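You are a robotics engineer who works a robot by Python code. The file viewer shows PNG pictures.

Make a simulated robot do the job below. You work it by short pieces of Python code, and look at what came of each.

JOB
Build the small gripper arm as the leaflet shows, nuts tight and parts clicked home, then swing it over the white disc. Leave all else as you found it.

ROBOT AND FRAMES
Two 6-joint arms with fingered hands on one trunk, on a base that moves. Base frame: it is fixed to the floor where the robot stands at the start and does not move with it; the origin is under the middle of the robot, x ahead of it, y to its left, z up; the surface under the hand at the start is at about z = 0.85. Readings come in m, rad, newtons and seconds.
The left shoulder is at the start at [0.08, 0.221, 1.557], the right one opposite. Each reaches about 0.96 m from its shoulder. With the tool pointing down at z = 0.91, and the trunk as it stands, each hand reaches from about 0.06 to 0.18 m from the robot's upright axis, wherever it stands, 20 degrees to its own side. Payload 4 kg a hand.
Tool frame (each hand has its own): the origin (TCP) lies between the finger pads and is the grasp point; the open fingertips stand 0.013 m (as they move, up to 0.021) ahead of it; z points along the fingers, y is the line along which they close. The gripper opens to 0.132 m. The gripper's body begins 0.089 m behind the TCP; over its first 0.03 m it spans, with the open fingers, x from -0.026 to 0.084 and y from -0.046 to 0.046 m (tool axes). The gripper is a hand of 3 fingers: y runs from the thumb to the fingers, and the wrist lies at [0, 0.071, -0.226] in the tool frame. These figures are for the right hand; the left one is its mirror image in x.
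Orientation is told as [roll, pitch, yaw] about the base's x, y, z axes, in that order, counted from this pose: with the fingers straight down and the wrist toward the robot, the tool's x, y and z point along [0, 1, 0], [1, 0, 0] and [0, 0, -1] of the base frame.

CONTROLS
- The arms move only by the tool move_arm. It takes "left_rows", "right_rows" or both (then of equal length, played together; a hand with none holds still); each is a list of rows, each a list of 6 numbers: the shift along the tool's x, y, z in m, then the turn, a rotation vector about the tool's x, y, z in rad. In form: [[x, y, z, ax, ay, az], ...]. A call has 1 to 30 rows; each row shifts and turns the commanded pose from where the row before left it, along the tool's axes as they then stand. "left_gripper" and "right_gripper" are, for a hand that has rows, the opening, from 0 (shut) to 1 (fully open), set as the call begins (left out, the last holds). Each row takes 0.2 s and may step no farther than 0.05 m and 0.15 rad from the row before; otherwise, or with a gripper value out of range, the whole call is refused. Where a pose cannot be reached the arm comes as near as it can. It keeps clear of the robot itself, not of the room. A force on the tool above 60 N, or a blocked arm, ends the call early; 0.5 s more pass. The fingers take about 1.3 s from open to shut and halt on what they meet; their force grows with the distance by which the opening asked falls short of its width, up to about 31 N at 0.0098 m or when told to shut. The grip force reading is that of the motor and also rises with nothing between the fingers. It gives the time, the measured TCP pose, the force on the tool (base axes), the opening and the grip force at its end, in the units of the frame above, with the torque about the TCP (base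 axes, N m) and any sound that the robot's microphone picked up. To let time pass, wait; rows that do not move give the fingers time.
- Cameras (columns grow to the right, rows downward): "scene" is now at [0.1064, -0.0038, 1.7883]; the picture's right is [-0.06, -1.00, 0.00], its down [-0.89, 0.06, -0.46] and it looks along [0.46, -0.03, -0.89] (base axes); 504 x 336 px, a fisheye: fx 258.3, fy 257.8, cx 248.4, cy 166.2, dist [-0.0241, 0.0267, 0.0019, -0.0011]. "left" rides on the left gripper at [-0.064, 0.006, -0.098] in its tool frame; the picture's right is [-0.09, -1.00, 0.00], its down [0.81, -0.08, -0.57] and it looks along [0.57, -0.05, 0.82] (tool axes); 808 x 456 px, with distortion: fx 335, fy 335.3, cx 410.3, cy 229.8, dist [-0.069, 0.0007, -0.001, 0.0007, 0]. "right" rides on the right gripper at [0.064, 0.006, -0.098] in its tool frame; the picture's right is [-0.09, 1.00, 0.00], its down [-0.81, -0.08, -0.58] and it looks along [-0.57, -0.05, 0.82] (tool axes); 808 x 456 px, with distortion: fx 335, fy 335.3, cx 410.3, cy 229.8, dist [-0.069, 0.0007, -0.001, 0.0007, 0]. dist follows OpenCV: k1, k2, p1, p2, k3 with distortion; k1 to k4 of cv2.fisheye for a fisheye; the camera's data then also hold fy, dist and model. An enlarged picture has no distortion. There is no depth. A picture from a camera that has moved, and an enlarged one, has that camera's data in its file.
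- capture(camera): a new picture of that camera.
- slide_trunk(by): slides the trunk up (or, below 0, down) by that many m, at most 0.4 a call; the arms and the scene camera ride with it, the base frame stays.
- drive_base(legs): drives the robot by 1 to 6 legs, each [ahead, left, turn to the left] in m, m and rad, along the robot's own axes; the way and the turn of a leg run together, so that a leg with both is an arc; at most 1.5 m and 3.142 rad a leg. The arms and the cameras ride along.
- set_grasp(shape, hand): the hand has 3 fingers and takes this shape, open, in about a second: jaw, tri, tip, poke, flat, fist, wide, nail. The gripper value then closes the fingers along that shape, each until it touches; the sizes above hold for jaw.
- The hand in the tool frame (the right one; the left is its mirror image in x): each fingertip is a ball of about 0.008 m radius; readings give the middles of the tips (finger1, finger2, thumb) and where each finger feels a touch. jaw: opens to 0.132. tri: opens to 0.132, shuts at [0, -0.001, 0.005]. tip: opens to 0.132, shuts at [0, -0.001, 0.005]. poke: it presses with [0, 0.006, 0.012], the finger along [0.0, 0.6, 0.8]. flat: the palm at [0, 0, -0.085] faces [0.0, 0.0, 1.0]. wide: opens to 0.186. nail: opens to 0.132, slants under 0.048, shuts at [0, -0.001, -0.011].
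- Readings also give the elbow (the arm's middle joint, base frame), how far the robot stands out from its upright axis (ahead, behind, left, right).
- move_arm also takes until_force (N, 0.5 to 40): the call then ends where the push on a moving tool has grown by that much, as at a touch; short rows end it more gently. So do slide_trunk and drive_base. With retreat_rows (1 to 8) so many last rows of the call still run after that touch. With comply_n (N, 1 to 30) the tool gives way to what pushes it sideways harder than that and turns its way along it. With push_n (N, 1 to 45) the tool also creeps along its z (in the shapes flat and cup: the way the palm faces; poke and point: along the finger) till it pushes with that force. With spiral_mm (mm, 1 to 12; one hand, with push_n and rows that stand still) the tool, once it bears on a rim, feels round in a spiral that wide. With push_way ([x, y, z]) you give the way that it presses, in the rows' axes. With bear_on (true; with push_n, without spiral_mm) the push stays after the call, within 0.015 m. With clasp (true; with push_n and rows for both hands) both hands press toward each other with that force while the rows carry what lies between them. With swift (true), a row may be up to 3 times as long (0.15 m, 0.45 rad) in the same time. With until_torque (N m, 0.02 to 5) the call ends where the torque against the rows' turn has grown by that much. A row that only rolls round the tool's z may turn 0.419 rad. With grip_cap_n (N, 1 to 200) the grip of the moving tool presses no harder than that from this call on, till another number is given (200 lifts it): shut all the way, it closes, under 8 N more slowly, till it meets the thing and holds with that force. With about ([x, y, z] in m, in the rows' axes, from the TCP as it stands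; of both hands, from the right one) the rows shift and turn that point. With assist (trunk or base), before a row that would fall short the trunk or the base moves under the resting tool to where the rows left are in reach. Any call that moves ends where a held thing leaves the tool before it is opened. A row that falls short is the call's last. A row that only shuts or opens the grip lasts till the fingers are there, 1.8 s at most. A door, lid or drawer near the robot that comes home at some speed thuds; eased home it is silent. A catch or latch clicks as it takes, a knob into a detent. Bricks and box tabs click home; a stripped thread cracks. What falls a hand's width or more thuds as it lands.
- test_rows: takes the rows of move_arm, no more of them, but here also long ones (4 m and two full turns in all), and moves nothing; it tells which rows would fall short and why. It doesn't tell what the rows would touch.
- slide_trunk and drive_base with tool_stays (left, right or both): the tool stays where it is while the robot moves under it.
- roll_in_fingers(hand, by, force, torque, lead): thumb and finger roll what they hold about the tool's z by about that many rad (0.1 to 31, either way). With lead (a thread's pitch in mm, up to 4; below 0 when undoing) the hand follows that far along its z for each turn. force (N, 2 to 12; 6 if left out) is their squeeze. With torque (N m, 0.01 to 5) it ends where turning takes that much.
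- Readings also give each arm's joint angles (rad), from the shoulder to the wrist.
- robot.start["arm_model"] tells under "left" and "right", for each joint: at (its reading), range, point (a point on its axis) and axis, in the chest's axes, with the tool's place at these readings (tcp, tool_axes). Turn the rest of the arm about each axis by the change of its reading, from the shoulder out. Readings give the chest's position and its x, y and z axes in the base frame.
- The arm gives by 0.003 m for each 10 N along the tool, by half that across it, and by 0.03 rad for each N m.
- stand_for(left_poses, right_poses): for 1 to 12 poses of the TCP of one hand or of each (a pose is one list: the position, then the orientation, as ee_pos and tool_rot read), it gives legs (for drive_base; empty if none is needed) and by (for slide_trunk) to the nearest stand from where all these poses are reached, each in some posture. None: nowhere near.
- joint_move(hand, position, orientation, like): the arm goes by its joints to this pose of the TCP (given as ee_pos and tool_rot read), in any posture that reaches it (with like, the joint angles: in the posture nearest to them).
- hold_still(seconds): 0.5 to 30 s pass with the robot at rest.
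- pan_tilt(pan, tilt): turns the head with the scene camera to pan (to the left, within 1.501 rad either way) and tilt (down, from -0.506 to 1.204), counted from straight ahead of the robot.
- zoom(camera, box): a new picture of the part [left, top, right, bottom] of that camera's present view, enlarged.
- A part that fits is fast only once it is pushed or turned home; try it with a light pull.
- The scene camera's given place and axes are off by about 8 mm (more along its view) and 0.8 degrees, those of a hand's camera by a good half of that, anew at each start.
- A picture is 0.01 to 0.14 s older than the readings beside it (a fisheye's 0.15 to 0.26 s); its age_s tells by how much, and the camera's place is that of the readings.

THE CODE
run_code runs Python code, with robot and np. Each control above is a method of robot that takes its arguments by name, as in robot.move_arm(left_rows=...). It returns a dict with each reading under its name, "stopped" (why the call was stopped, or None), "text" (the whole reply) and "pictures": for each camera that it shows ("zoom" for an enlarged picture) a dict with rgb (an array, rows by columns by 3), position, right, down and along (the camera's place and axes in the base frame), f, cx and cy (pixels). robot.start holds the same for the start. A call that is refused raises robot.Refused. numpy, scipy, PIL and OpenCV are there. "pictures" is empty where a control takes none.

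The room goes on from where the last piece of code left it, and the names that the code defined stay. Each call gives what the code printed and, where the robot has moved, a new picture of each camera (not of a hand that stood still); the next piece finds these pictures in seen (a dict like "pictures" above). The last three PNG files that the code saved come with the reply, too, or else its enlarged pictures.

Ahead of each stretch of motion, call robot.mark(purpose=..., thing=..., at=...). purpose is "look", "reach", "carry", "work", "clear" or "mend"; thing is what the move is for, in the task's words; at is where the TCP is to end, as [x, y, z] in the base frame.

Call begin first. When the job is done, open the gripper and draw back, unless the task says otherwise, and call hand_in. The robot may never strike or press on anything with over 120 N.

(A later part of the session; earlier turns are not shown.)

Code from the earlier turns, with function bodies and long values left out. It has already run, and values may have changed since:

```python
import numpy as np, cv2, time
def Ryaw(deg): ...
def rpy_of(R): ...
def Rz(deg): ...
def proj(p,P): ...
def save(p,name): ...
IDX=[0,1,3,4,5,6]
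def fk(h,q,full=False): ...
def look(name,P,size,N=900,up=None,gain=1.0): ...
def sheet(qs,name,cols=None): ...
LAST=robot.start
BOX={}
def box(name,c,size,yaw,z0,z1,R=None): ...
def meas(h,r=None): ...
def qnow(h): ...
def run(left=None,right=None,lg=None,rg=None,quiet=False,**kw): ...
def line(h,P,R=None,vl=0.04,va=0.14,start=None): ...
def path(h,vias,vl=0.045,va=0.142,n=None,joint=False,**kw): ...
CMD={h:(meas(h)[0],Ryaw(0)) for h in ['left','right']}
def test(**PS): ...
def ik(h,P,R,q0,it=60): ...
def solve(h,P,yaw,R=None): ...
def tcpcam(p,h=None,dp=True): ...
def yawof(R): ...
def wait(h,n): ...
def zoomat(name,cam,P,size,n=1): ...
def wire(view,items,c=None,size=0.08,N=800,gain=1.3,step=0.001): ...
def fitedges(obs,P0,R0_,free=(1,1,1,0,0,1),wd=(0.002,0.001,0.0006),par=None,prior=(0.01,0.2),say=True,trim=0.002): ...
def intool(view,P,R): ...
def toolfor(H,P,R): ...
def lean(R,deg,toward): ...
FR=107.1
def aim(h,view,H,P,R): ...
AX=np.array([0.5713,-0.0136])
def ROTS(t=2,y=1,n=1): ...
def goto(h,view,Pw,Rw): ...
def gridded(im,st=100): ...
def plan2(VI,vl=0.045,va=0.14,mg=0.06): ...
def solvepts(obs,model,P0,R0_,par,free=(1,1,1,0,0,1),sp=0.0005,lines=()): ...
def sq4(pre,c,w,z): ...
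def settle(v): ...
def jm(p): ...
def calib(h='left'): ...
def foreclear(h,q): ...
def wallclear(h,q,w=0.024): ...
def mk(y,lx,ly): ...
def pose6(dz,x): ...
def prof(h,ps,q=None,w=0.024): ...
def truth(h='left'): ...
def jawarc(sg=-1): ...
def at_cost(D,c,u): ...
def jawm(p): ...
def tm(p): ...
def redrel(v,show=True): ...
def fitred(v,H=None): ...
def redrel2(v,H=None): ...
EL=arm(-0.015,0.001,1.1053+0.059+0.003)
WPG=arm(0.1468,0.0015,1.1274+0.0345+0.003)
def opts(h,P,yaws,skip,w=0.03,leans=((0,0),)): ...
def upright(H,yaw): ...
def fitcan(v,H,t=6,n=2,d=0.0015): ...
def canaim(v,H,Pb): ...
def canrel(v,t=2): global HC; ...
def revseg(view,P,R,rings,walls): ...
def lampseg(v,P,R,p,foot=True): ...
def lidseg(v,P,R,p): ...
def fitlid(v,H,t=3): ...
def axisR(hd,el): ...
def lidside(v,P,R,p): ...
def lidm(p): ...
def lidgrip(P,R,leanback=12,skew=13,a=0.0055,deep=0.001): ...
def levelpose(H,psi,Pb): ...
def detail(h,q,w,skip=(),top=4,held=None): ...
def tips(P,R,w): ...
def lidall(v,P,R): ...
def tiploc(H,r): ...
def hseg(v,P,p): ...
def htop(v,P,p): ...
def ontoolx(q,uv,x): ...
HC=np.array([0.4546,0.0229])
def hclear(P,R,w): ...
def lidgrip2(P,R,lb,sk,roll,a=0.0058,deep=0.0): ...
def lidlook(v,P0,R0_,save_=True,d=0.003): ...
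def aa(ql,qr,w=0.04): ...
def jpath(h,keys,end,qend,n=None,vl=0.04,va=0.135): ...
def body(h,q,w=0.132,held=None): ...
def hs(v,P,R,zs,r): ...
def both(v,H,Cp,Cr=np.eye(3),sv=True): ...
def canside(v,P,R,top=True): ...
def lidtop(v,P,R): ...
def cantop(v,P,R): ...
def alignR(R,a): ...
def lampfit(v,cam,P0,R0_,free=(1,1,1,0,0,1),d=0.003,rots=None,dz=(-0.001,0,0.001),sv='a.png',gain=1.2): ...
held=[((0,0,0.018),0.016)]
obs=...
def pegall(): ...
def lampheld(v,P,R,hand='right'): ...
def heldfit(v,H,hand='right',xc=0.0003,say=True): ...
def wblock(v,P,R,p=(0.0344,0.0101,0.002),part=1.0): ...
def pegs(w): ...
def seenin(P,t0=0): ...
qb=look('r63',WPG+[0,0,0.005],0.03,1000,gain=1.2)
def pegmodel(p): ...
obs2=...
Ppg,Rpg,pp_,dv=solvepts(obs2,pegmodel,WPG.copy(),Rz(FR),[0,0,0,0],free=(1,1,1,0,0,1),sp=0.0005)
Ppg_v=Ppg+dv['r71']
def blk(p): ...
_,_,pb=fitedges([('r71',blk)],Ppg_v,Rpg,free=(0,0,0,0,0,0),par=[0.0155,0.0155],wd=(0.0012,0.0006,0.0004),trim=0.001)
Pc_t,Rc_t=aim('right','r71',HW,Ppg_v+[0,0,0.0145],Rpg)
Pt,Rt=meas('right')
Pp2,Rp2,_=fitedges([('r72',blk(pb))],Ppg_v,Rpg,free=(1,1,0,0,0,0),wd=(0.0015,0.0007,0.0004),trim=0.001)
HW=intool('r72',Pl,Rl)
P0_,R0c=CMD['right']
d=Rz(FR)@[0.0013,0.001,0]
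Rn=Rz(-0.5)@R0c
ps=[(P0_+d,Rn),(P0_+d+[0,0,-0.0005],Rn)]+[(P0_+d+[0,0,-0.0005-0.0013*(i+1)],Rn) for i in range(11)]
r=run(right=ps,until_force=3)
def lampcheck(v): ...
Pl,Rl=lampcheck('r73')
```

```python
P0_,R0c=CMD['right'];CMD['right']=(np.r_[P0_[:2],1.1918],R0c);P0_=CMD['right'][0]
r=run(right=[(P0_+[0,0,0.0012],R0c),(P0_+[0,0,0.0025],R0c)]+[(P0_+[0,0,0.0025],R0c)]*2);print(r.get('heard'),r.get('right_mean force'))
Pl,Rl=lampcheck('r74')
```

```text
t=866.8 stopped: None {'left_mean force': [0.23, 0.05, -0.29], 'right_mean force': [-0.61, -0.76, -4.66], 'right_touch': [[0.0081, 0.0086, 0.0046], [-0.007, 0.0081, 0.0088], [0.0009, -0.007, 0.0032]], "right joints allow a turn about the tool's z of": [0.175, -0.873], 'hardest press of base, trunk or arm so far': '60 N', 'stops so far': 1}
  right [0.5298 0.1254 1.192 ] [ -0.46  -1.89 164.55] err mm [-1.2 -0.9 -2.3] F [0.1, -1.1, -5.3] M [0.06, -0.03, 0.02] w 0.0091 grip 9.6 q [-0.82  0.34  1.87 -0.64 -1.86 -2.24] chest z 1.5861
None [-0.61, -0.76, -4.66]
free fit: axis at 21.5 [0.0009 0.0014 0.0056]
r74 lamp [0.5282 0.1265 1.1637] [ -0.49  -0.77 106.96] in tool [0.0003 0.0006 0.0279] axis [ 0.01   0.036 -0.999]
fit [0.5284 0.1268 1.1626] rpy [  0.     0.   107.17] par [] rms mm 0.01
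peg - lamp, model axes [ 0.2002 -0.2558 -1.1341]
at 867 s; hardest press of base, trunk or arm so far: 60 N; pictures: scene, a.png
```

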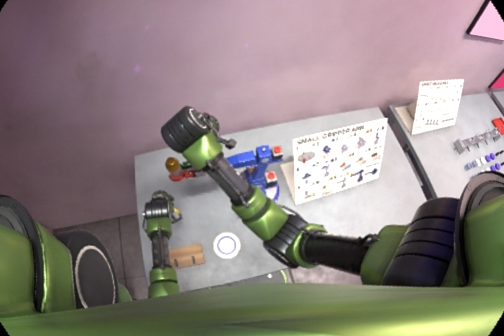

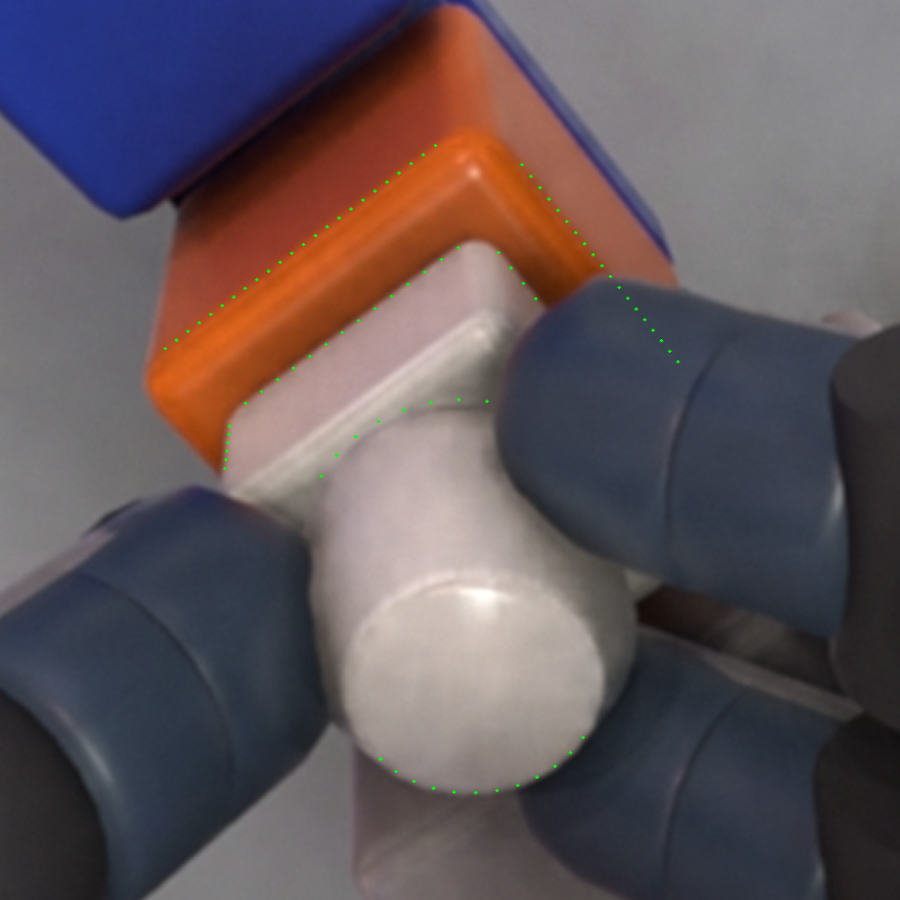

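```python
box('m_white',Pl,(0.0215,0.0215),FR,1.163,1.196)
Py,Ry=lampfit('l89','left',np.array([0.4509,0.3019,0.848]),Rz(90.3),d=0.003,gain=1.7,dz=(-0.002,-0.001,0,0.001,0.002));print(LAST['left_fingertips'],meas('left')[0],CMD['left'][0],tcpcam('l89')[0])
print('handle grips');opts('right',np.r_[HC,0.922],[150,162,175,188,200,215,230],('handle',),w=0.04)
HE=AX+(Rz(50)@np.r_[HC-AX,0])[:2];print(HE)
opts('right',np.r_[HE,0.922],[150,162,175,188,200,215,230,250,265],('handle',),w=0.02)
```

```text
fit [0.4516 0.3016 0.8468] rpy [ 0.    0.   89.65] par [] rms mm 0.06
lamp axis at 22.7 in tool [0.0011 0.0025 0.0075] axis [ 0.11  -0.008 -0.994]
[[-0.0121, 0.0285, 0.0057], [0.0119, 0.0276, 0.0066], [-0.0005, -0.0285, 0.0043]] [0.4531 0.3039 0.8769] [0.4554 0.3052 0.8776] [0.4526 0.3045 0.8769]
handle grips
  r 150 0 0 0.55 0.48 [-0.85 -0.07  1.56 -0.7  -1.46 -1.6 ] {'table': 0.059, 'turntable': 0.016, 'studs': 0.035, 'model': 0.03}
  r 162 0 0 0.69 0.62 [-0.84 -0.1   1.6  -0.68 -1.32 -1.77] {'table': 0.059, 'turntable': 0.016, 'studs': 0.039, 'model': 0.024}
  r 175 0 0 0.84 0.77 [-0.82 -0.14  1.64 -0.63 -1.16 -1.97] {'table': 0.059, 'turntable': 0.016, 'studs': 0.044, 'model': 0.023}
  r 188 0 0 0.79 0.74 [-0.78 -0.18  1.67 -0.54 -1.02 -2.22] {'table': 0.059, 'turntable': 0.016, 'studs': 0.051, 'model': 0.028}
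  r 200 0 0 0.52 0.48 [-0.74 -0.2   1.69 -0.4  -0.9  -2.48] {'table': 0.059, 'turntable': 0.016, 'studs': 0.058, 'model': 0.036}
  r 215 0 0 0.11 0.09 [-0.69 -0.21  1.71 -0.16 -0.81 -2.89] {'table': 0.059, 'turntable': 0.016, 'model': 0.043}
  r 230 0 0 0.06 0.04 [-0.62 -0.21  1.71  0.13 -0.8   2.94] {'table': 0.059, 'turntable': 0.016, 'model': 0.026}
[ 0.4683 -0.0795]
  r 150 0 0 0.72 0.65 [-0.59 -0.24  1.73 -0.68 -1.29 -1.79] {'table': 0.059, 'turntable': 0.026, 'studs': 0.052, 'model': 0.055}
  r 162 0 0 0.81 0.71 [-0.57 -0.28  1.76 -0.63 -1.14 -1.98] {'table': 0.059, 'turntable': 0.024, 'studs': 0.048, 'model': 0.049}
  r 175 0 0 0.77 0.68 [-0.53 -0.31  1.78 -0.54 -0.99 -2.23] {'table': 0.059, 'turntable': 0.023, 'studs': 0.042, 'model': 0.043}
  r 188 0 0 0.46 0.43 [-0.48 -0.33  1.8  -0.37 -0.86 -2.54] {'table': 0.059, 'turntable': 0.022, 'studs': 0.037, 'model': 0.038}
  r 200 0 0 0.12 0.1 [-0.42 -0.34  1.81 -0.16 -0.79 -2.89] {'table': 0.059, 'turntable': 0.022, 'studs': 0.034, 'model': 0.036}
  r 215 0 0 0.08 0.07 [-0.35 -0.34  1.81  0.14 -0.78  2.92] {'table': 0.059, 'turntable': 0.023, 'studs': 0.031, 'model': 0.038}
  r 230 0 0 0.51 0.47 [-0.28 -0.33  1.8   0.4  -0.88  2.49] {'table': 0.059, 'leaflet': 0.058, 'turntable': 0.024, 'studs': 0.03, 'model': 0.044}
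  r 250 0 0 0.8 0.7 [-0.21 -0.29  1.77  0.61 -1.09  2.05] {'table': 0.059, 'leaflet': 0.054, 'turntable': 0.027, 'studs': 0.035, 'model': 0.042}
  r 265 0 0 0.73 0.67 [-0.17 -0.24  1.73  0.68 -1.27  1.8 ] {'table': 0.059, 'leaflet': 0.06, 'turntable': 0.03, 'studs': 0.039, 'model': 0.024}
at 867 s; hardest press of base, trunk or arm so far: 60 N; pictures: a.png
```

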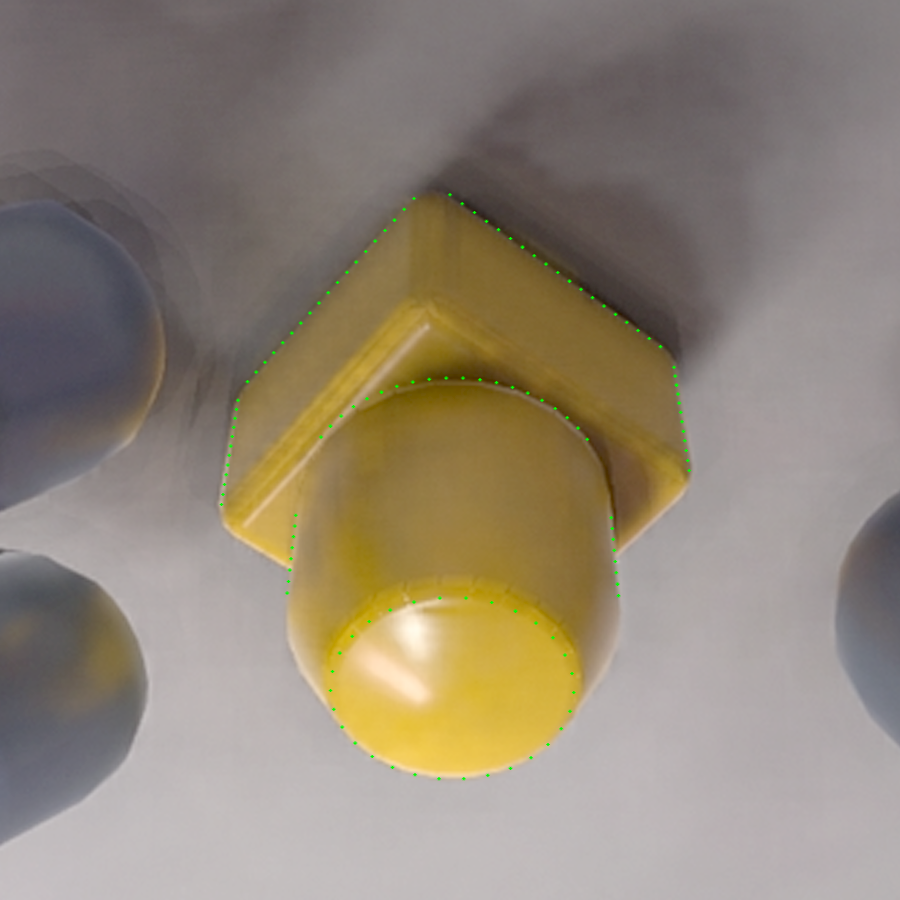

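```python
P0_,R0c=CMD['right']
YH=160;Ph_h=np.r_[HC,0.962]-Ryaw(YH)@[0,0.0015,0]
PS=plan2({'right':[(P0_+[-0.002,0,0.022],R0c),((0.485,0.10,1.205),Ryaw(165)),((0.445,0.05,1.12),Ryaw(163)),((0.448,0.026,1.02),Ryaw(161)),(Ph_h,Ryaw(YH))]},vl=0.035,mg=0.05)
psR=PS['right'];q=qnow('right')
for i,(P,R) in enumerate(psR):
    qn,ok,m=ik('right',P,R,q);print(i,P.round(3),np.degrees(rpy_of(R)).round(1),round(m,2),aa(qnow('left'),qn)[0],[d[:3] for d in detail('right',qn,0.034,top=3)]);q=qn
```

```text
0 [0.531 0.126 1.201] [ -0.6  -2.1 164.3] 0.13 0.149 [(0.0041, 'm_white', 'tip'), (0.0143, 'm_body', 'tip'), (0.0188, 'm_wrq', 'tip')]
1 [0.525 0.125 1.216] [ -0.6  -1.9 164.3] 0.1 0.154 [(0.0079, 'm_white', 'tip'), (0.0285, 'm_wrq', 'tip'), (0.0291, 'm_body', 'tip')]
2 [0.498 0.11  1.21 ] [ -0.1  -0.5 164.8] 0.08 0.147 [(0.0054, 'm_white', 'tip'), (0.0249, 'm_wrq', 'tip'), (0.0306, 'm_body', 'tip')]
3 [0.475 0.091 1.197] [  0.    0.  164.9] 0.08 0.146 [(0.0263, 'm_white', 'tip'), (0.0324, 'm_wr', 'tip'), (0.0387, 'm_wrq', 'tip')]
4 [0.459 0.074 1.173] [  0.    0.  164.3] 0.11 0.146 [(0.0407, 'm_fore1', 'tip'), (0.0427, 'm_fore2', 'tip'), (0.0443, 'm_white', 'tip')]
5 [0.449 0.06  1.145] [  0.    0.  163.6] 0.15 0.148 [(0.0407, 'm_fore', 'tip'), (0.0422, 'm_fore1', 'tip'), (0.0458, 'm_fore2', 'tip')]
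6 [0.445 0.048 1.115] [  0.    0.  162.9] 0.22 0.15 [(0.0344, 'm_fore', 'finger'), (0.0365, 'm_fore1', 'finger'), (0.0467, 'm_fore2', 'finger')]
7 [0.445 0.038 1.084] [  0.    0.  162.2] 0.29 0.153 [(0.0361, 'm_fore', 'finger'), (0.0374, 'm_elp', 'finger'), (0.0397, 'm_fore1', 'finger')]
8 [0.447 0.031 1.052] [  0.    0.  161.6] 0.37 0.158 [(0.0359, 'm_elp', 'finger'), (0.0397, 'm_fore', 'finger'), (0.0434, 'm_col', 'finger')]
9 [0.448 0.026 1.019] [  0.   0. 161.] 0.44 0.161 [(0.0411, 'm_col', 'finger'), (0.0443, 'm_elp', 'finger'), (0.0462, 'm_fore', 'palm')]
10 [0.452 0.023 0.988] [  0.    0.  160.4] 0.52 0.15 [(0.0374, 'm_col', 'finger'), (0.04, 'handle', 'tip'), (0.0436, 'm_elp', 'palm')]
11 [0.455 0.022 0.968] [  0.    0.  160.1] 0.56 0.143 [(0.0224, 'handle', 'tip'), (0.0341, 'm_col', 'finger'), (0.0428, 'm_elp', 'palm')]
12 [0.456 0.022 0.962] [  0.   0. 160.] 0.58 0.141 [(0.0162, 'handle', 'tip'), (0.033, 'm_col', 'finger'), (0.0398, 'm_sh', 'tip')]
at 867 s; hardest press of base, trunk or arm so far: 60 N; pictures: none, as the robot has not moved
```

```python
PS=plan2({'right':[(P0_+[-0.001,0,0.024],R0c),((0.495,0.108,1.221),Ryaw(165)),((0.455,0.07,1.17),Ryaw(164)),((0.443,0.04,1.09),Ryaw(163)),((0.448,0.026,1.02),Ryaw(161)),(Ph_h,Ryaw(YH))]},vl=0.033,mg=0.05)
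psR=PS['right'];q=qnow('right');o=[]
for P,R in psR:q,ok,m=ik('right',P,R,q);o.append((round(float(m),2),)+detail('right',q,0.034,top=1)[0][:2])
print(o)
assert min(x[0] for x in o)>0.03 and min(x[1] for x in o)>0.003
PL0,RL0=CMD['left'];PLn=PL0+RL0@[0.0005,0.0003,0.002]
robot.mark(purpose='clear',thing='white lamp',at=[float(x) for x in psR[2][0]])
r=run(right=[(P0_-[0,0,0.001],R0c)]*2,left=[(PLn,RL0)]*2,rg=0.036/0.132)
robot.mark(purpose='reach',thing='yellow lamp',at=[float(x) for x in PLn])
r=run(right=psR,left=wait('left',1),lg=0.0,grip_cap_n=7.5);print(r['left_fingertips'],r.get('heard'),'lean' in r['text'])
Py,Ry=lampfit('l90','left',Py,Ry,d=0.002,gain=1.7,rots=ROTS(0,6),dz=(0,))
```

```text
[(0.14, 0.0041, 'm_white'), (0.1, 0.0123, 'm_white'), (0.07, 0.0134, 'm_white'), (0.05, 0.0241, 'm_white'), (0.07, 0.0401, 'm_white'), (0.12, 0.0439, 'm_fore1'), (0.17, 0.0387, 'm_fore'), (0.24, 0.0355, 'm_fore'), (0.31, 0.0378, 'm_elp'), (0.38, 0.0378, 'm_elp'), (0.45, 0.0407, 'm_col'), (0.52, 0.0369, 'm_col'), (0.56, 0.0221, 'handle'), (0.58, 0.0162, 'handle')]
t=869.0 stopped: None {"left joints allow a turn about the tool's z of": [0.0, -2.793], "right joints allow a turn about the tool's z of": [0.175, -0.873], 'hardest press of base, trunk or arm so far': '60 N', 'stops so far': 1}
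  left [0.4527 0.3027 0.8742] [   6.3     0.57 -146.85] err mm [-2.9 -1.8 -1.5] F [0.1, -0.1, -0.6] M [0.0, 0.01, -0.02] w 0.0389 grip 0.1 q [ 0.18 -0.31  1.65 -0.18 -0.63 -2.71] chest z 1.5852
  right [0.53   0.1258 1.1922] [ -0.46  -1.89 164.55] err mm [-1.  -0.5 -1.1] F [1.0, 0.3, -0.2] M [0.04, 0.0, 0.01] w 0.0312 grip 0.0 q [-0.82  0.34  1.87 -0.64 -1.86 -2.24] chest z 1.5852
t=872.8 stopped: None {'left_touch': [[-0.0092, 0.0082, 0.0091], [0.0073, 0.0072, 0.0049], [-0.0005, -0.0101, 0.0058]], "left joints allow a turn about the tool's z of": [0.0, -2.793], "right joints allow a turn about the tool's z of": [0.873, -0.873], 'hardest press of base, trunk or arm so far': '60 N', 'stops so far': 1}
  left [0.453  0.3028 0.8747] [   6.19    0.57 -146.85] err mm [-2.6 -1.7 -1. ] F [0.3, 0.4, 2.1] M [0.02, -0.01, -0.02] w 0.0119 grip 4.8 q [ 0.19 -0.31  1.65 -0.18 -0.63 -2.71] chest z 1.5861
  right [0.454  0.0223 0.9586] [  0.    -0.4  160.14] err mm [-2.  -0.1 -3.4] F [-0.1, -0.9, 1.0] M [-0.02, 0.01, 0.01] w 0.0363 grip 0.1 q [-0.84 -0.12  1.74 -0.67 -1.43 -1.82] chest z 1.5861
[[-0.0114, 0.0119, 0.0049], [0.0122, 0.0115, 0.0051], [0.0, -0.0156, 0.0039]] None False
fit [0.4529 0.3011 0.8457] rpy [ 0.   0.  93.1] par [] rms mm 0.06
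lamp axis at 22.7 in tool [0.0006 0.0011 0.007 ] axis [ 0.108 -0.008 -0.994]
at 873 s; hardest press of base, trunk or arm so far: 60 N; pictures: scene, right, left, a.png
```

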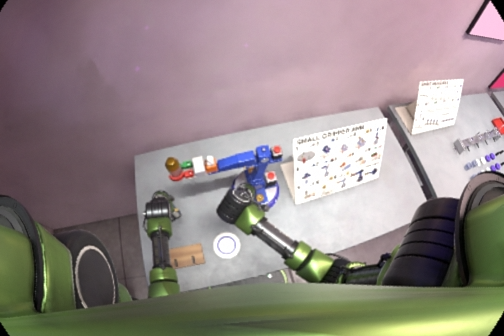

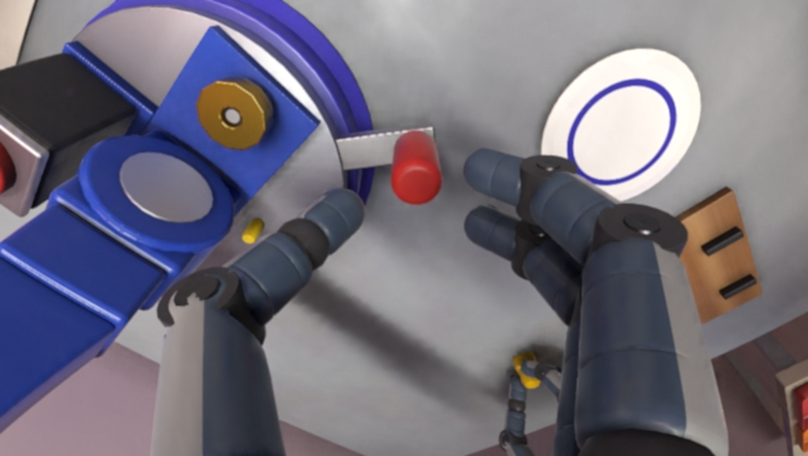

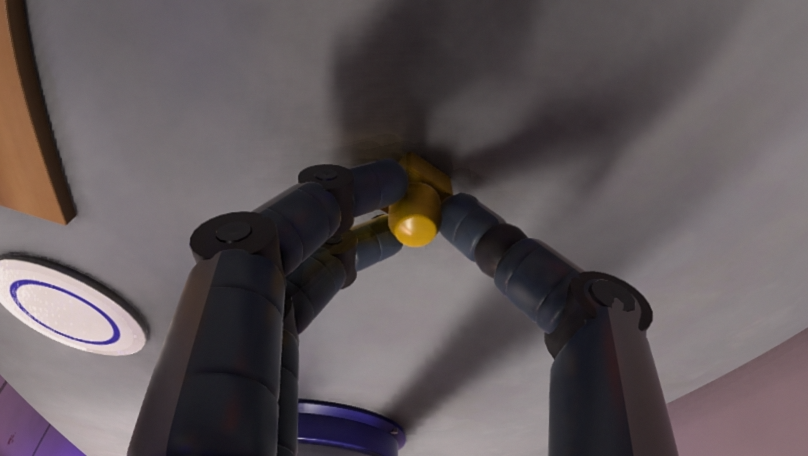

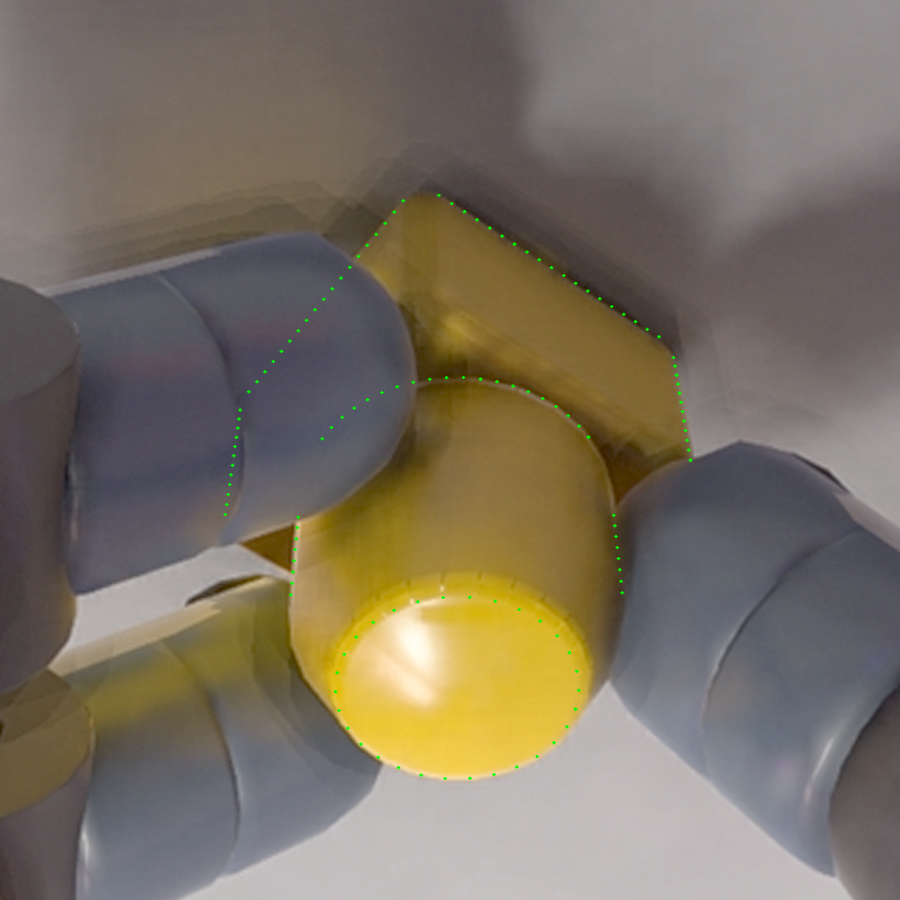

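```python
HY=intool('l90',Py,Ry);Py,Ry=heldfit('l90',HY,'left',xc=-0.0002);HY=intool('l90',Py,Ry);BOX.pop('yellow',None)
ELz=np.r_[EL[:2],1.1655]
Ppy,Rpy=toolfor(HY,ELz,Rz(FR));print(Ppy,np.degrees(rpy_of(Rpy)),solve('left',Ppy,yawof(Rpy),Rpy))
Psy=Ppy+Rz(212)@[0.031,0,0]+[0,0,0.026]
PL0,RL0=CMD['left']
def tryL(vias,vl=0.04,mg=0.05,show=True):
    ps=plan2({'left':vias},vl=vl,mg=mg)['left'];q=qnow('left');qr=qnow('right')
    for i,(P,R) in enumerate(ps):
        qn,ok,m=ik('left',P,R,q)
        if show:print(i,P.round(3),np.degrees(rpy_of(R)).round(0),qn[IDX].round(2),round(m,2),aa(qn,qr)[0],[d[:3] for d in detail('left',qn,0.012,top=2,held=held,skip=('table',))])
        q=qn
    return ps
psL=tryL([(PL0+[0.001,0.004,0.04],RL0),((0.463,0.338,1.01),RL0),((0.49,0.355,1.14),RL0),((0.555,0.30,1.225),lean(Ryaw(-147),10,170)),((0.58,0.17,1.245),lean(Ryaw(-145),10,170)),((0.56,0.04,1.24),lean(Ryaw(-138),8,155)),(Psy,Rpy)])
```

```text
free fit: axis at 21.5 [-0.      0.0012  0.0074]
l90 lamp [0.4525 0.3014 0.8468] [-0.4   0.69 92.58] in tool [-0.0022  0.0014  0.0285] axis [ 0.094 -0.008 -0.996]
[ 0.5751 -0.027   1.1941] [   5.4166    0.4599 -132.2366] (array([-0.7517,  0.3497,  0.    ,  1.8487, -0.7454, -1.9177, -1.9957]), np.float64(0.08944453873982527))
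0 [0.456 0.305 0.883] [   6.    1. -147.] [ 0.19 -0.3   1.65 -0.18 -0.65 -2.72] 0.28 0.143 [(0.0369, 'm_red', 'wrist'), (0.048, 'm_can', 'wrist')]
1 [0.456 0.307 0.906] [   6.    1. -147.] [ 0.19 -0.32  1.74 -0.15 -0.72 -2.75] 0.25 0.139 [(0.0308, 'm_red', 'wrist'), (0.0447, 'm_can', 'wrist')]
2 [0.458 0.315 0.942] [   6.    1. -147.] [ 0.22 -0.33  1.85 -0.11 -0.82 -2.81] 0.19 0.141 [(0.0321, 'm_red', 'wrist'), (0.0468, 'm_can', 'wrist')]
3 [0.46  0.328 0.978] [   6.    1. -147.] [ 0.27 -0.32  1.95 -0.07 -0.92 -2.88] 0.12 0.151 [(0.0438, 'm_red', 'wrist'), (0.0518, 'm_lid', 'wrist')]
4 [0.464 0.339 1.015] [   6.    1. -147.] [ 0.3  -0.3   2.04 -0.04 -1.03 -2.93] 0.08 0.162 [(0.0518, 'm_red', 'palm'), (0.052, 'm_green', 'palm')]
5 [0.469 0.346 1.053] [   6.    1. -147.] [ 0.31 -0.26  2.12 -0.03 -1.15 -2.95] 0.06 0.169 [(0.0557, 'm_green', 'palm'), (0.0557, 'm_red', 'palm')]
6 [0.476 0.351 1.09 ] [   6.    1. -147.] [ 0.32 -0.21  2.19 -0.02 -1.26 -2.96] 0.05 0.168 [(0.0609, 'm_red', 'finger'), (0.0649, 'm_green', 'finger')]
7 [0.486 0.355 1.127] [   6.    1. -147.] [ 0.32 -0.15  2.25 -0.02 -1.39 -2.96] 0.05 0.167 [(0.0615, 'm_red', 'finger'), (0.0633, 'm_green', 'finger')]
8 [0.501 0.351 1.162] [   6.    2. -147.] [ 0.29 -0.07  2.29 -0.04 -1.48 -2.93] 0.07 0.161 [(0.059, 'm_green', 'tip'), (0.0606, 'm_red', 'tip')]
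9 [0.522 0.337 1.191] [   6.    4. -147.] [ 0.21 -0.02  2.31 -0.09 -1.53 -2.88] 0.12 0.151 [(0.0437, 'm_lid', 'finger'), (0.047, 'm_can', 'tip')]
10 [0.544 0.316 1.215] [   7.    7. -147.] [ 0.13  0.03  2.33 -0.16 -1.55 -2.83] 0.18 0.138 [(0.0278, 'm_lid', 'tip'), (0.0378, 'm_can', 'tip')]
11 [0.561 0.285 1.23 ] [   7.    7. -146.] [ 0.02  0.08  2.32 -0.24 -1.6  -2.76] 0.24 0.121 [(0.0265, 'm_lid', 'tip'), (0.039, 'm_can', 'tip')]
12 [0.57  0.249 1.238] [   7.    7. -146.] [-0.09  0.11  2.31 -0.33 -1.64 -2.69] 0.26 0.103 [(0.0262, 'm_lid', 'tip'), (0.0396, 'm_can', 'tip')]
13 [0.577 0.211 1.243] [   7.    7. -145.] [-0.21  0.14  2.29 -0.42 -1.68 -2.61] 0.28 0.084 [(0.0282, 'm_lid', 'tip'), (0.0416, 'm_can', 'tip')]
14 [0.58  0.173 1.245] [   7.    7. -145.] [-0.32  0.17  2.26 -0.5  -1.72 -2.54] 0.29 0.065 [(0.0497, 'm_white', 'held'), (0.0504, 'm_body', 'held')]
15 [0.577 0.135 1.245] [   7.    6. -143.] [-0.42  0.19  2.23 -0.58 -1.76 -2.46] 0.24 0.048 [(0.0355, 'm_white', 'held'), (0.05, 'm_body', 'held')]
16 [0.571 0.097 1.243] [   7.    5. -141.] [-0.52  0.22  2.2  -0.65 -1.82 -2.37] 0.18 0.033 [(0.0332, 'm_white', 'held'), (0.0521, 'm_wrq', 'held')]
17 [0.563 0.059 1.241] [   7.    4. -139.] [-0.61  0.25  2.15 -0.7  -1.88 -2.28] 0.12 0.021 [(0.0544, 'm_fore', 'held'), (0.0554, 'm_white', 'held')]
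18 [0.557 0.021 1.238] [   7.    3. -137.] [-0.69  0.29  2.09 -0.75 -1.94 -2.19] 0.07 0.01 [(0.0436, 'm_el', 'held'), (0.0451, 'm_elq', 'held')]
19 [ 0.553 -0.014  1.229] [   8.    3. -134.] [-0.77  0.31  2.02 -0.79 -1.96 -2.08] 0.05 0.004 [(0.0206, 'm_elq', 'held'), (0.0274, 'm_el', 'held')]
20 [ 0.55  -0.036  1.222] [   9.    3. -133.] [-0.82  0.32  1.98 -0.82 -1.96 -2.  ] 0.05 0.004 [(0.0163, 'm_elq', 'held'), (0.0207, 'm_el', 'held')]
21 [ 0.549 -0.043  1.22 ] [   9.    3. -132.] [-0.84  0.32  1.96 -0.83 -1.96 -1.98] 0.05 0.005 [(0.0165, 'm_elq', 'held'), (0.0187, 'm_el', 'held')]
at 873 s; hardest press of base, trunk or arm so far: 60 N; pictures: none, as the robot has not moved
```

```python
qa_=solve('left',Psy,yawof(Rpy),psL[-1][1])[0];qb_=solve('left',Ppy,yawof(Rpy),Rpy)[0];qc_=ik('left',*psL[17],qa_)[0]
print(fk('left',qa_,True)[3][[2,4]],aa(qa_,qnow('right')))
for y in (160,175,190,200,210):
  for z in (0.922,0.914):
    q=solve('right',np.r_[HC,z],y)[0];print(y,z,aa(qa_,q)[:3],aa(qb_,q)[0],aa(qc_,q)[0],[d[:3] for d in detail('right',q,0.036,skip=('handle',),top=2)])
zoomat('r75','right',np.r_[HC,0.915],0.08,n=1);settle('r75')
P0=np.r_[HC,0.8938];p0=[0.0105,0.0426]
Ph_,_,ph_=fitedges([('r75',lambda p:hseg('r75',P0,p)+htop('r75',P0,p)),('r52',lambda p:hseg('r52',P0,p)+htop('r52',P0,p)),('r55',lambda p:hseg('r55',P0,p)[:-1])],P0,np.eye(3),free=(1,1,1,0,0,0),par=p0,wd=(0.003,0.0015,0.0007))
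save(wire('r75',[(hseg('r75',Ph_,ph_)+htop('r75',Ph_,ph_),Ph_,np.eye(3))],c=np.r_[HC,0.91],size=0.08,N=800),'a.png')
```

```text
[[ 0.2557  0.1088  1.2429]
 [ 0.466  -0.0807  1.4385]] (0.005, 'fore', 'wrist', array([0.32, 0.06, 1.26]), array([0.39, 0.04, 1.19]))
160 0.922 (0.035, 'fore', 'wrist') 0.024 0.047 [(0.016, 'turntable', 'tip'), (0.0255, 'm_sh', 'finger')]
160 0.914 (0.042, 'fore', 'wrist') 0.031 0.053 [(0.008, 'turntable', 'tip'), (0.0255, 'm_sh', 'finger')]
175 0.922 (0.036, 'fore', 'wrist') 0.027 0.055 [(0.016, 'turntable', 'tip'), (0.0238, 'm_sh', 'finger')]
175 0.914 (0.042, 'fore', 'wrist') 0.034 0.06 [(0.008, 'turntable', 'tip'), (0.0238, 'm_sh', 'finger')]
190 0.922 (0.042, 'fore', 'wrist') 0.035 0.066 [(0.016, 'turntable', 'tip'), (0.0297, 'm_sh', 'finger')]
190 0.914 (0.048, 'fore', 'wrist') 0.041 0.072 [(0.008, 'turntable', 'tip'), (0.0297, 'm_sh', 'finger')]
200 0.922 (0.049, 'fore', 'wrist') 0.041 0.076 [(0.016, 'turntable', 'tip'), (0.0364, 'm_sh', 'finger')]
200 0.914 (0.055, 'fore', 'wrist') 0.048 0.081 [(0.008, 'turntable', 'tip'), (0.0364, 'm_sh', 'finger')]
210 0.922 (0.056, 'fore', 'wrist') 0.049 0.085 [(0.016, 'turntable', 'tip'), (0.0444, 'm_sh', 'finger')]
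210 0.914 (0.062, 'fore', 'wrist') 0.055 0.09 [(0.008, 'turntable', 'tip'), (0.0443, 'm_sh', 'finger')]
fit [0.4546 0.0236 0.8936] rpy [0. 0. 0.] par [10.86 42.14] rms mm 0.05
at 873 s; hardest press of base, trunk or arm so far: 60 N; pictures: a.png
```

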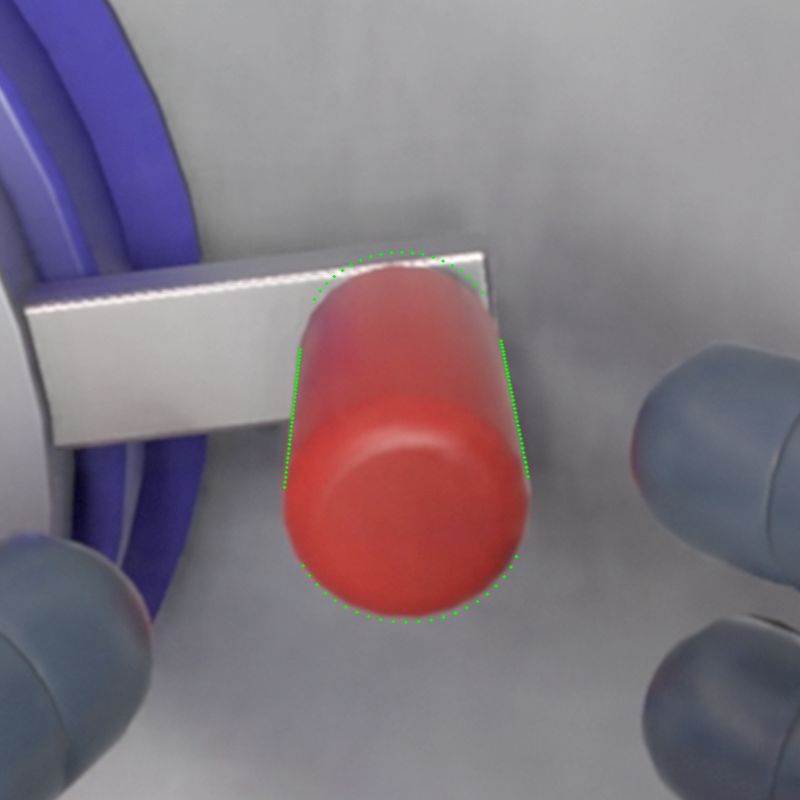

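```python
HC=Ph_[:2].copy();YH=154
Pgh=np.r_[HC,0.9155]-Ryaw(YH)@[0,0.001,0]
Pch,Rch=goto('right','r75',Pgh,Ryaw(YH));print(Pch)
psL=tryL([(PL0+[0.001,0.004,0.04],RL0),((0.463,0.338,1.01),RL0),((0.49,0.355,1.14),RL0),((0.557,0.30,1.225),lean(Ryaw(-147),10,170)),((0.583,0.17,1.245),lean(Ryaw(-145),10,170)),((0.565,0.04,1.238),lean(Ryaw(-138),8,155)),(Psy,Rpy)],vl=0.036,show=False)
psR=line('right',Pch,Rch,vl=0.009);psR+=[psR[-1]]*(len(psL)-len(psR))
q=qnow('left');qr=qnow('right');o=[]
for a,b in zip(psL,psR):
    q,ok,m=ik('left',*a,q);qr=ik('right',*b,qr)[0];o.append((round(float(m),2),aa(q,qr)[0],detail('left',q,0.012,top=1,held=held,skip=('table',))[0][0]))
print(len(psL),o,detail('right',qr,0.036,skip=('handle',)))
test(left=psL+[(Ppy+[0,0,0.014],Rpy),(Ppy-[0,0,0.004],Rpy)],right=psR+psR[-2:])
```

```text
[0.4565 0.0237 0.9188]
24 [(0.28, 0.14, 0.0372), (0.26, 0.134, 0.0312), (0.2, 0.133, 0.0314), (0.14, 0.144, 0.0395), (0.09, 0.158, 0.0525), (0.06, 0.173, 0.0537), (0.05, 0.174, 0.0591), (0.04, 0.175, 0.0613), (0.05, 0.172, 0.0626), (0.08, 0.166, 0.0565), (0.13, 0.157, 0.0417), (0.18, 0.145, 0.0281), (0.24, 0.131, 0.029), (0.26, 0.116, 0.0272), (0.28, 0.101, 0.0282), (0.3, 0.087, 0.0429), (0.27, 0.074, 0.0442), (0.22, 0.062, 0.0339), (0.17, 0.052, 0.0411), (0.12, 0.044, 0.052), (0.07, 0.039, 0.0377), (0.05, 0.038, 0.0176), (0.05, 0.039, 0.0157), (0.05, 0.04, 0.0165)] [(0.0129, 'turntable', 'tip', array([0.48 , 0.012, 0.914])), (0.0265, 'm_sh', 'finger', array([0.501, 0.002, 0.967])), (0.0342, 'm_col', 'finger', array([0.501, 0.002, 0.967])), (0.0353, 'studs', 'tip', array([0.49 , 0.007, 0.941]))]
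every row is in reach
at 873 s; hardest press of base, trunk or arm so far: 60 N; pictures: scene
```

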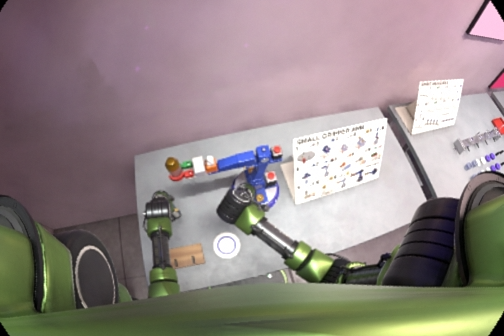

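```python
robot.mark(purpose='carry',thing='yellow lamp',at=[float(x) for x in Ppy])
r=run(left=psL,right=psR,grip_cap_n=10);print(r['left_fingertips'],r.get('heard'),'lean' in r['text'])
Pt,Rt=meas('left');zoomat('l91','left',(Pt+Rt@[0,0,0.015]+ELz)/2,0.1,n=2);settle('l91')
qa=look('l91',ELz,0.06,1000,gain=1.2);save(gridded(qa['rgb']),'a.png')
Pl,Rl=heldfit('l91',HY,'left',xc=-0.0002)
save(wire('l91',[(lampheld('l91',Pl,Rl,'left'),Pl,Rl)],c=Pl+[0,0,0.015],size=0.05,N=900,gain=1.1),'b.png')
M=pegmodel(pp_);print({k:proj(qa,ELz+Rz(FR)@np.array(v)).round(0) for k,v in M.items()})
```

```text
t=878.4 stopped: None {'left_touch': [[-0.0072, 0.007, 0.0073], [0.0066, 0.0067, 0.0059], [-0.0011, -0.01, 0.0052]], "left joints allow a turn about the tool's z of": [1.222, 0.0], "right joints allow a turn about the tool's z of": [1.047, -1.047], 'hardest press of base, trunk or arm so far': '60 N', 'stops so far': 1}
  left [ 0.5479 -0.0435  1.2215] [   9.63    2.75 -132.12] err mm [-0.9 -0.   1.4] F [0.7, 0.1, -0.4] M [-0.01, 0.03, 0.0] w 0.0117 grip 6.6 q [-0.85  0.31  1.99 -0.83 -1.97 -1.98] chest z 1.5853
  right [0.455  0.0231 0.9172] [ -0.06   0.29 153.78] err mm [-1.5 -0.6 -1.6] F [0.1, -0.4, -0.1] M [-0.01, 0.01, 0.01] w 0.0363 grip 0.1 q [-0.85 -0.09  1.58 -0.7  -1.41 -1.64] chest z 1.5853
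[[-0.0114, 0.0119, 0.0049], [0.0122, 0.0115, 0.0051], [0.0, -0.0151, 0.0036]] None False
free fit: axis at 21.5 [-0.0003  0.0011  0.0076]
l91 lamp [ 0.5501 -0.0452  1.1927] [ -6.72   4.61 106.2 ] in tool [-0.001   0.0008  0.0293] axis [ 0.036  0.013 -0.999]
{'fFL': array([497., 402.]), 'fFR': array([614., 487.]), 'fBR': array([502., 593.]), 'fBL': array([384., 512.]), 'sFL': array([522., 496.]), 'sFR': array([645., 582.]), 'sBR': array([527., 691.]), 'sBL': array([404., 609.]), 'tFL': array([529., 551.]), 'tFR': array([613., 609.]), 'tBR': array([532., 683.]), 'tBL': array([448., 627.])}
at 878 s; hardest press of base, trunk or arm so far: 60 N; pictures: scene, right, left, a.png, b.png
```

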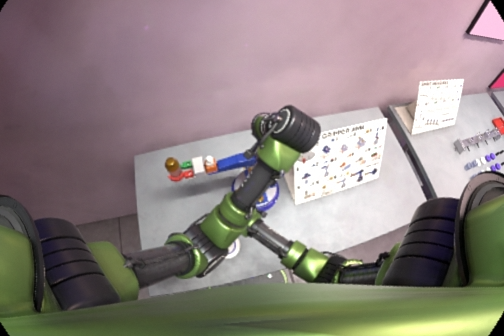

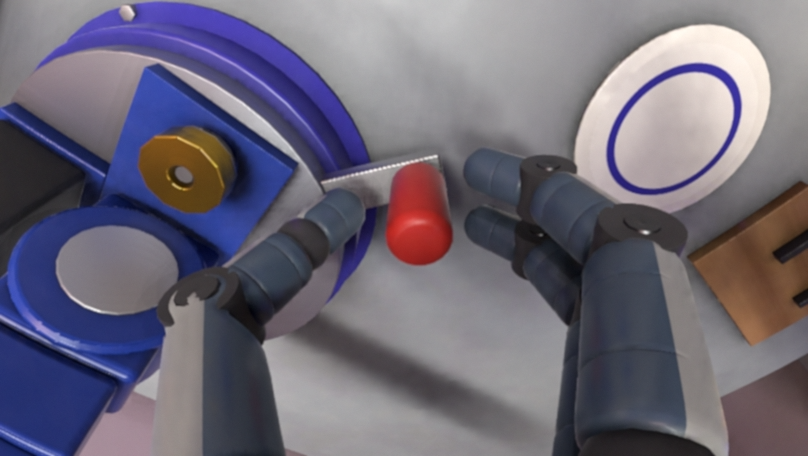

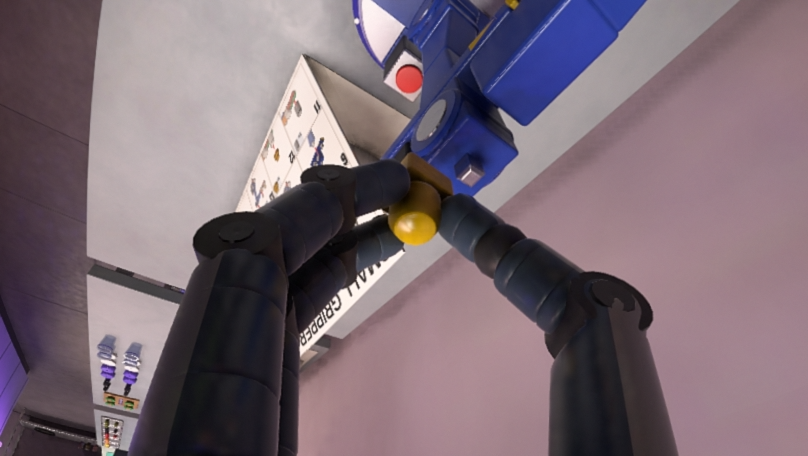

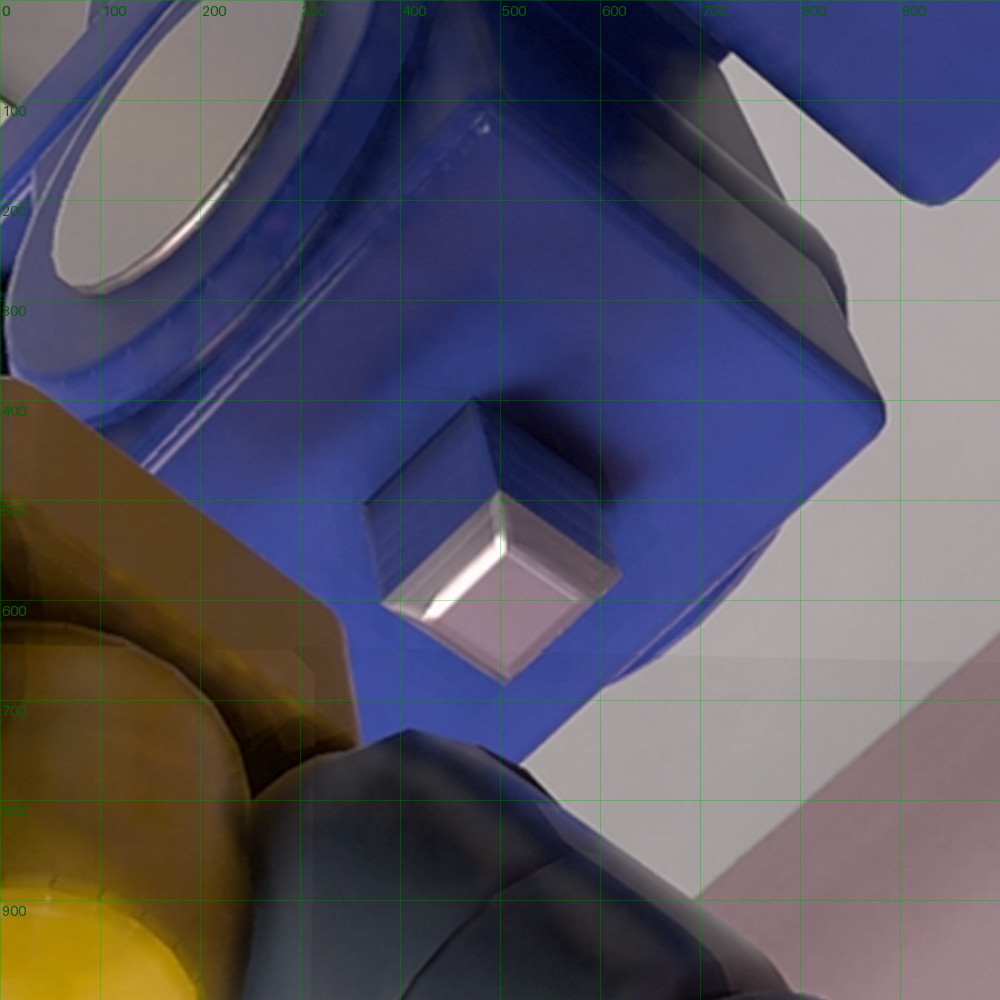

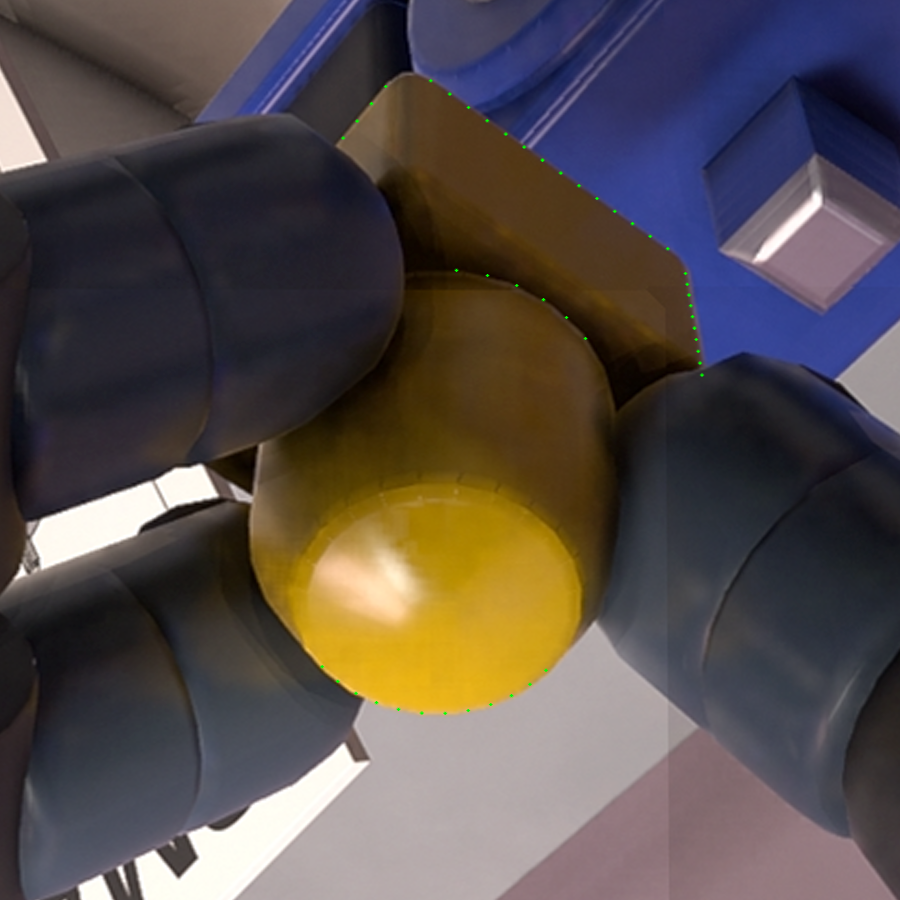

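```python
obsY=[(qa,'fFL',(474,397)),(qa,'fBL',(363,505)),(qa,'sFL',(499,490)),(qa,'sFR',(622,576)),(qa,'sBR',(506,685)),(qa,'sBL',(382,604)),(qa,'tBL',(425,620)),(qa,'tFL',(504,548))]
pegfix=lambda p:pegmodel(pp_)
Pe1,Re1,_,_=solvepts(obsY,pegfix,ELz.copy(),Rz(FR),[0.],free=(1,1,0,0,0,1),sp=1e-6)
Pe2,_,_,_=solvepts(obsY,pegfix,ELz.copy(),Rz(FR),[0.],free=(1,1,1,0,0,1),sp=1e-6)
L=seenin(ELz+[0,0,0.005],540);L2=[l for l in L if l[2]<0.33];print(L2);L2=L2[-20:]
ims=[]
for l in L2:
    q=wire(l[0],[(pegall(),Pe1,Rz(FR))],c=ELz,size=0.04,N=300,gain=1.2,step=0.0015);im=q['rgb'].copy();cv2.putText(im,str(l),(3,16),0,0.42,(0,255,255),1);ims.append(im)
sheet(ims,'a.png',5)
```

```text
pose [ 0.5736 -0.0291  1.1655] [  0.     0.   107.35] par [0.] sd [0.05 0.04 5.95 5.  ] views {'l91': array([-0.,  0., -0.])} res px 3.3
pose [ 0.5744 -0.0294  1.1644] [  0.     0.   107.33] par [-0.] sd [0.47 0.16 0.66 6.11 5.  ] views {'l91': array([-0.,  0.,  0.])} res px 3.2
[('r13', 566, 0.139, 15, 69), ('r14', 567, 0.121, 11, 67), ('r15', 571, 0.105, 12, 63), ('l27', 609, 0.156, 110, 34), ('l28', 610, 0.145, 111, 36), ('l29', 612, 0.145, 111, 35), ('l30', 613, 0.145, 111, 35), ('l31', 615, 0.143, 110, 35), ('l32', 618, 0.134, 112, 30), ('l33', 620, 0.134, 112, 30), ('l34', 622, 0.167, 111, 45), ('l35', 624, 0.287, 155, 24), ('l40', 639, 0.092, 120, 82), ('l41', 640, 0.088, 123, 76), ('l42', 643, 0.079, 120, 75), ('l43', 644, 0.077, 125, 73), ('l44', 648, 0.063, 124, 71), ('l45', 651, 0.115, 125, 81), ('l49', 670, 0.246, 115, 24), ('l50', 672, 0.246, 109, 22), ('l53', 680, 0.26, 109, 29), ('l58', 698, 0.301, 105, 23), ('l59', 700, 0.285, 105, 22), ('l60', 702, 0.284, 105, 21), ('r39', 782, 0.25, -80, 46), ('l91', 878, 0.168, 163, 53)]
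at 878 s; hardest press of base, trunk or arm so far: 60 N; pictures: a.png
```

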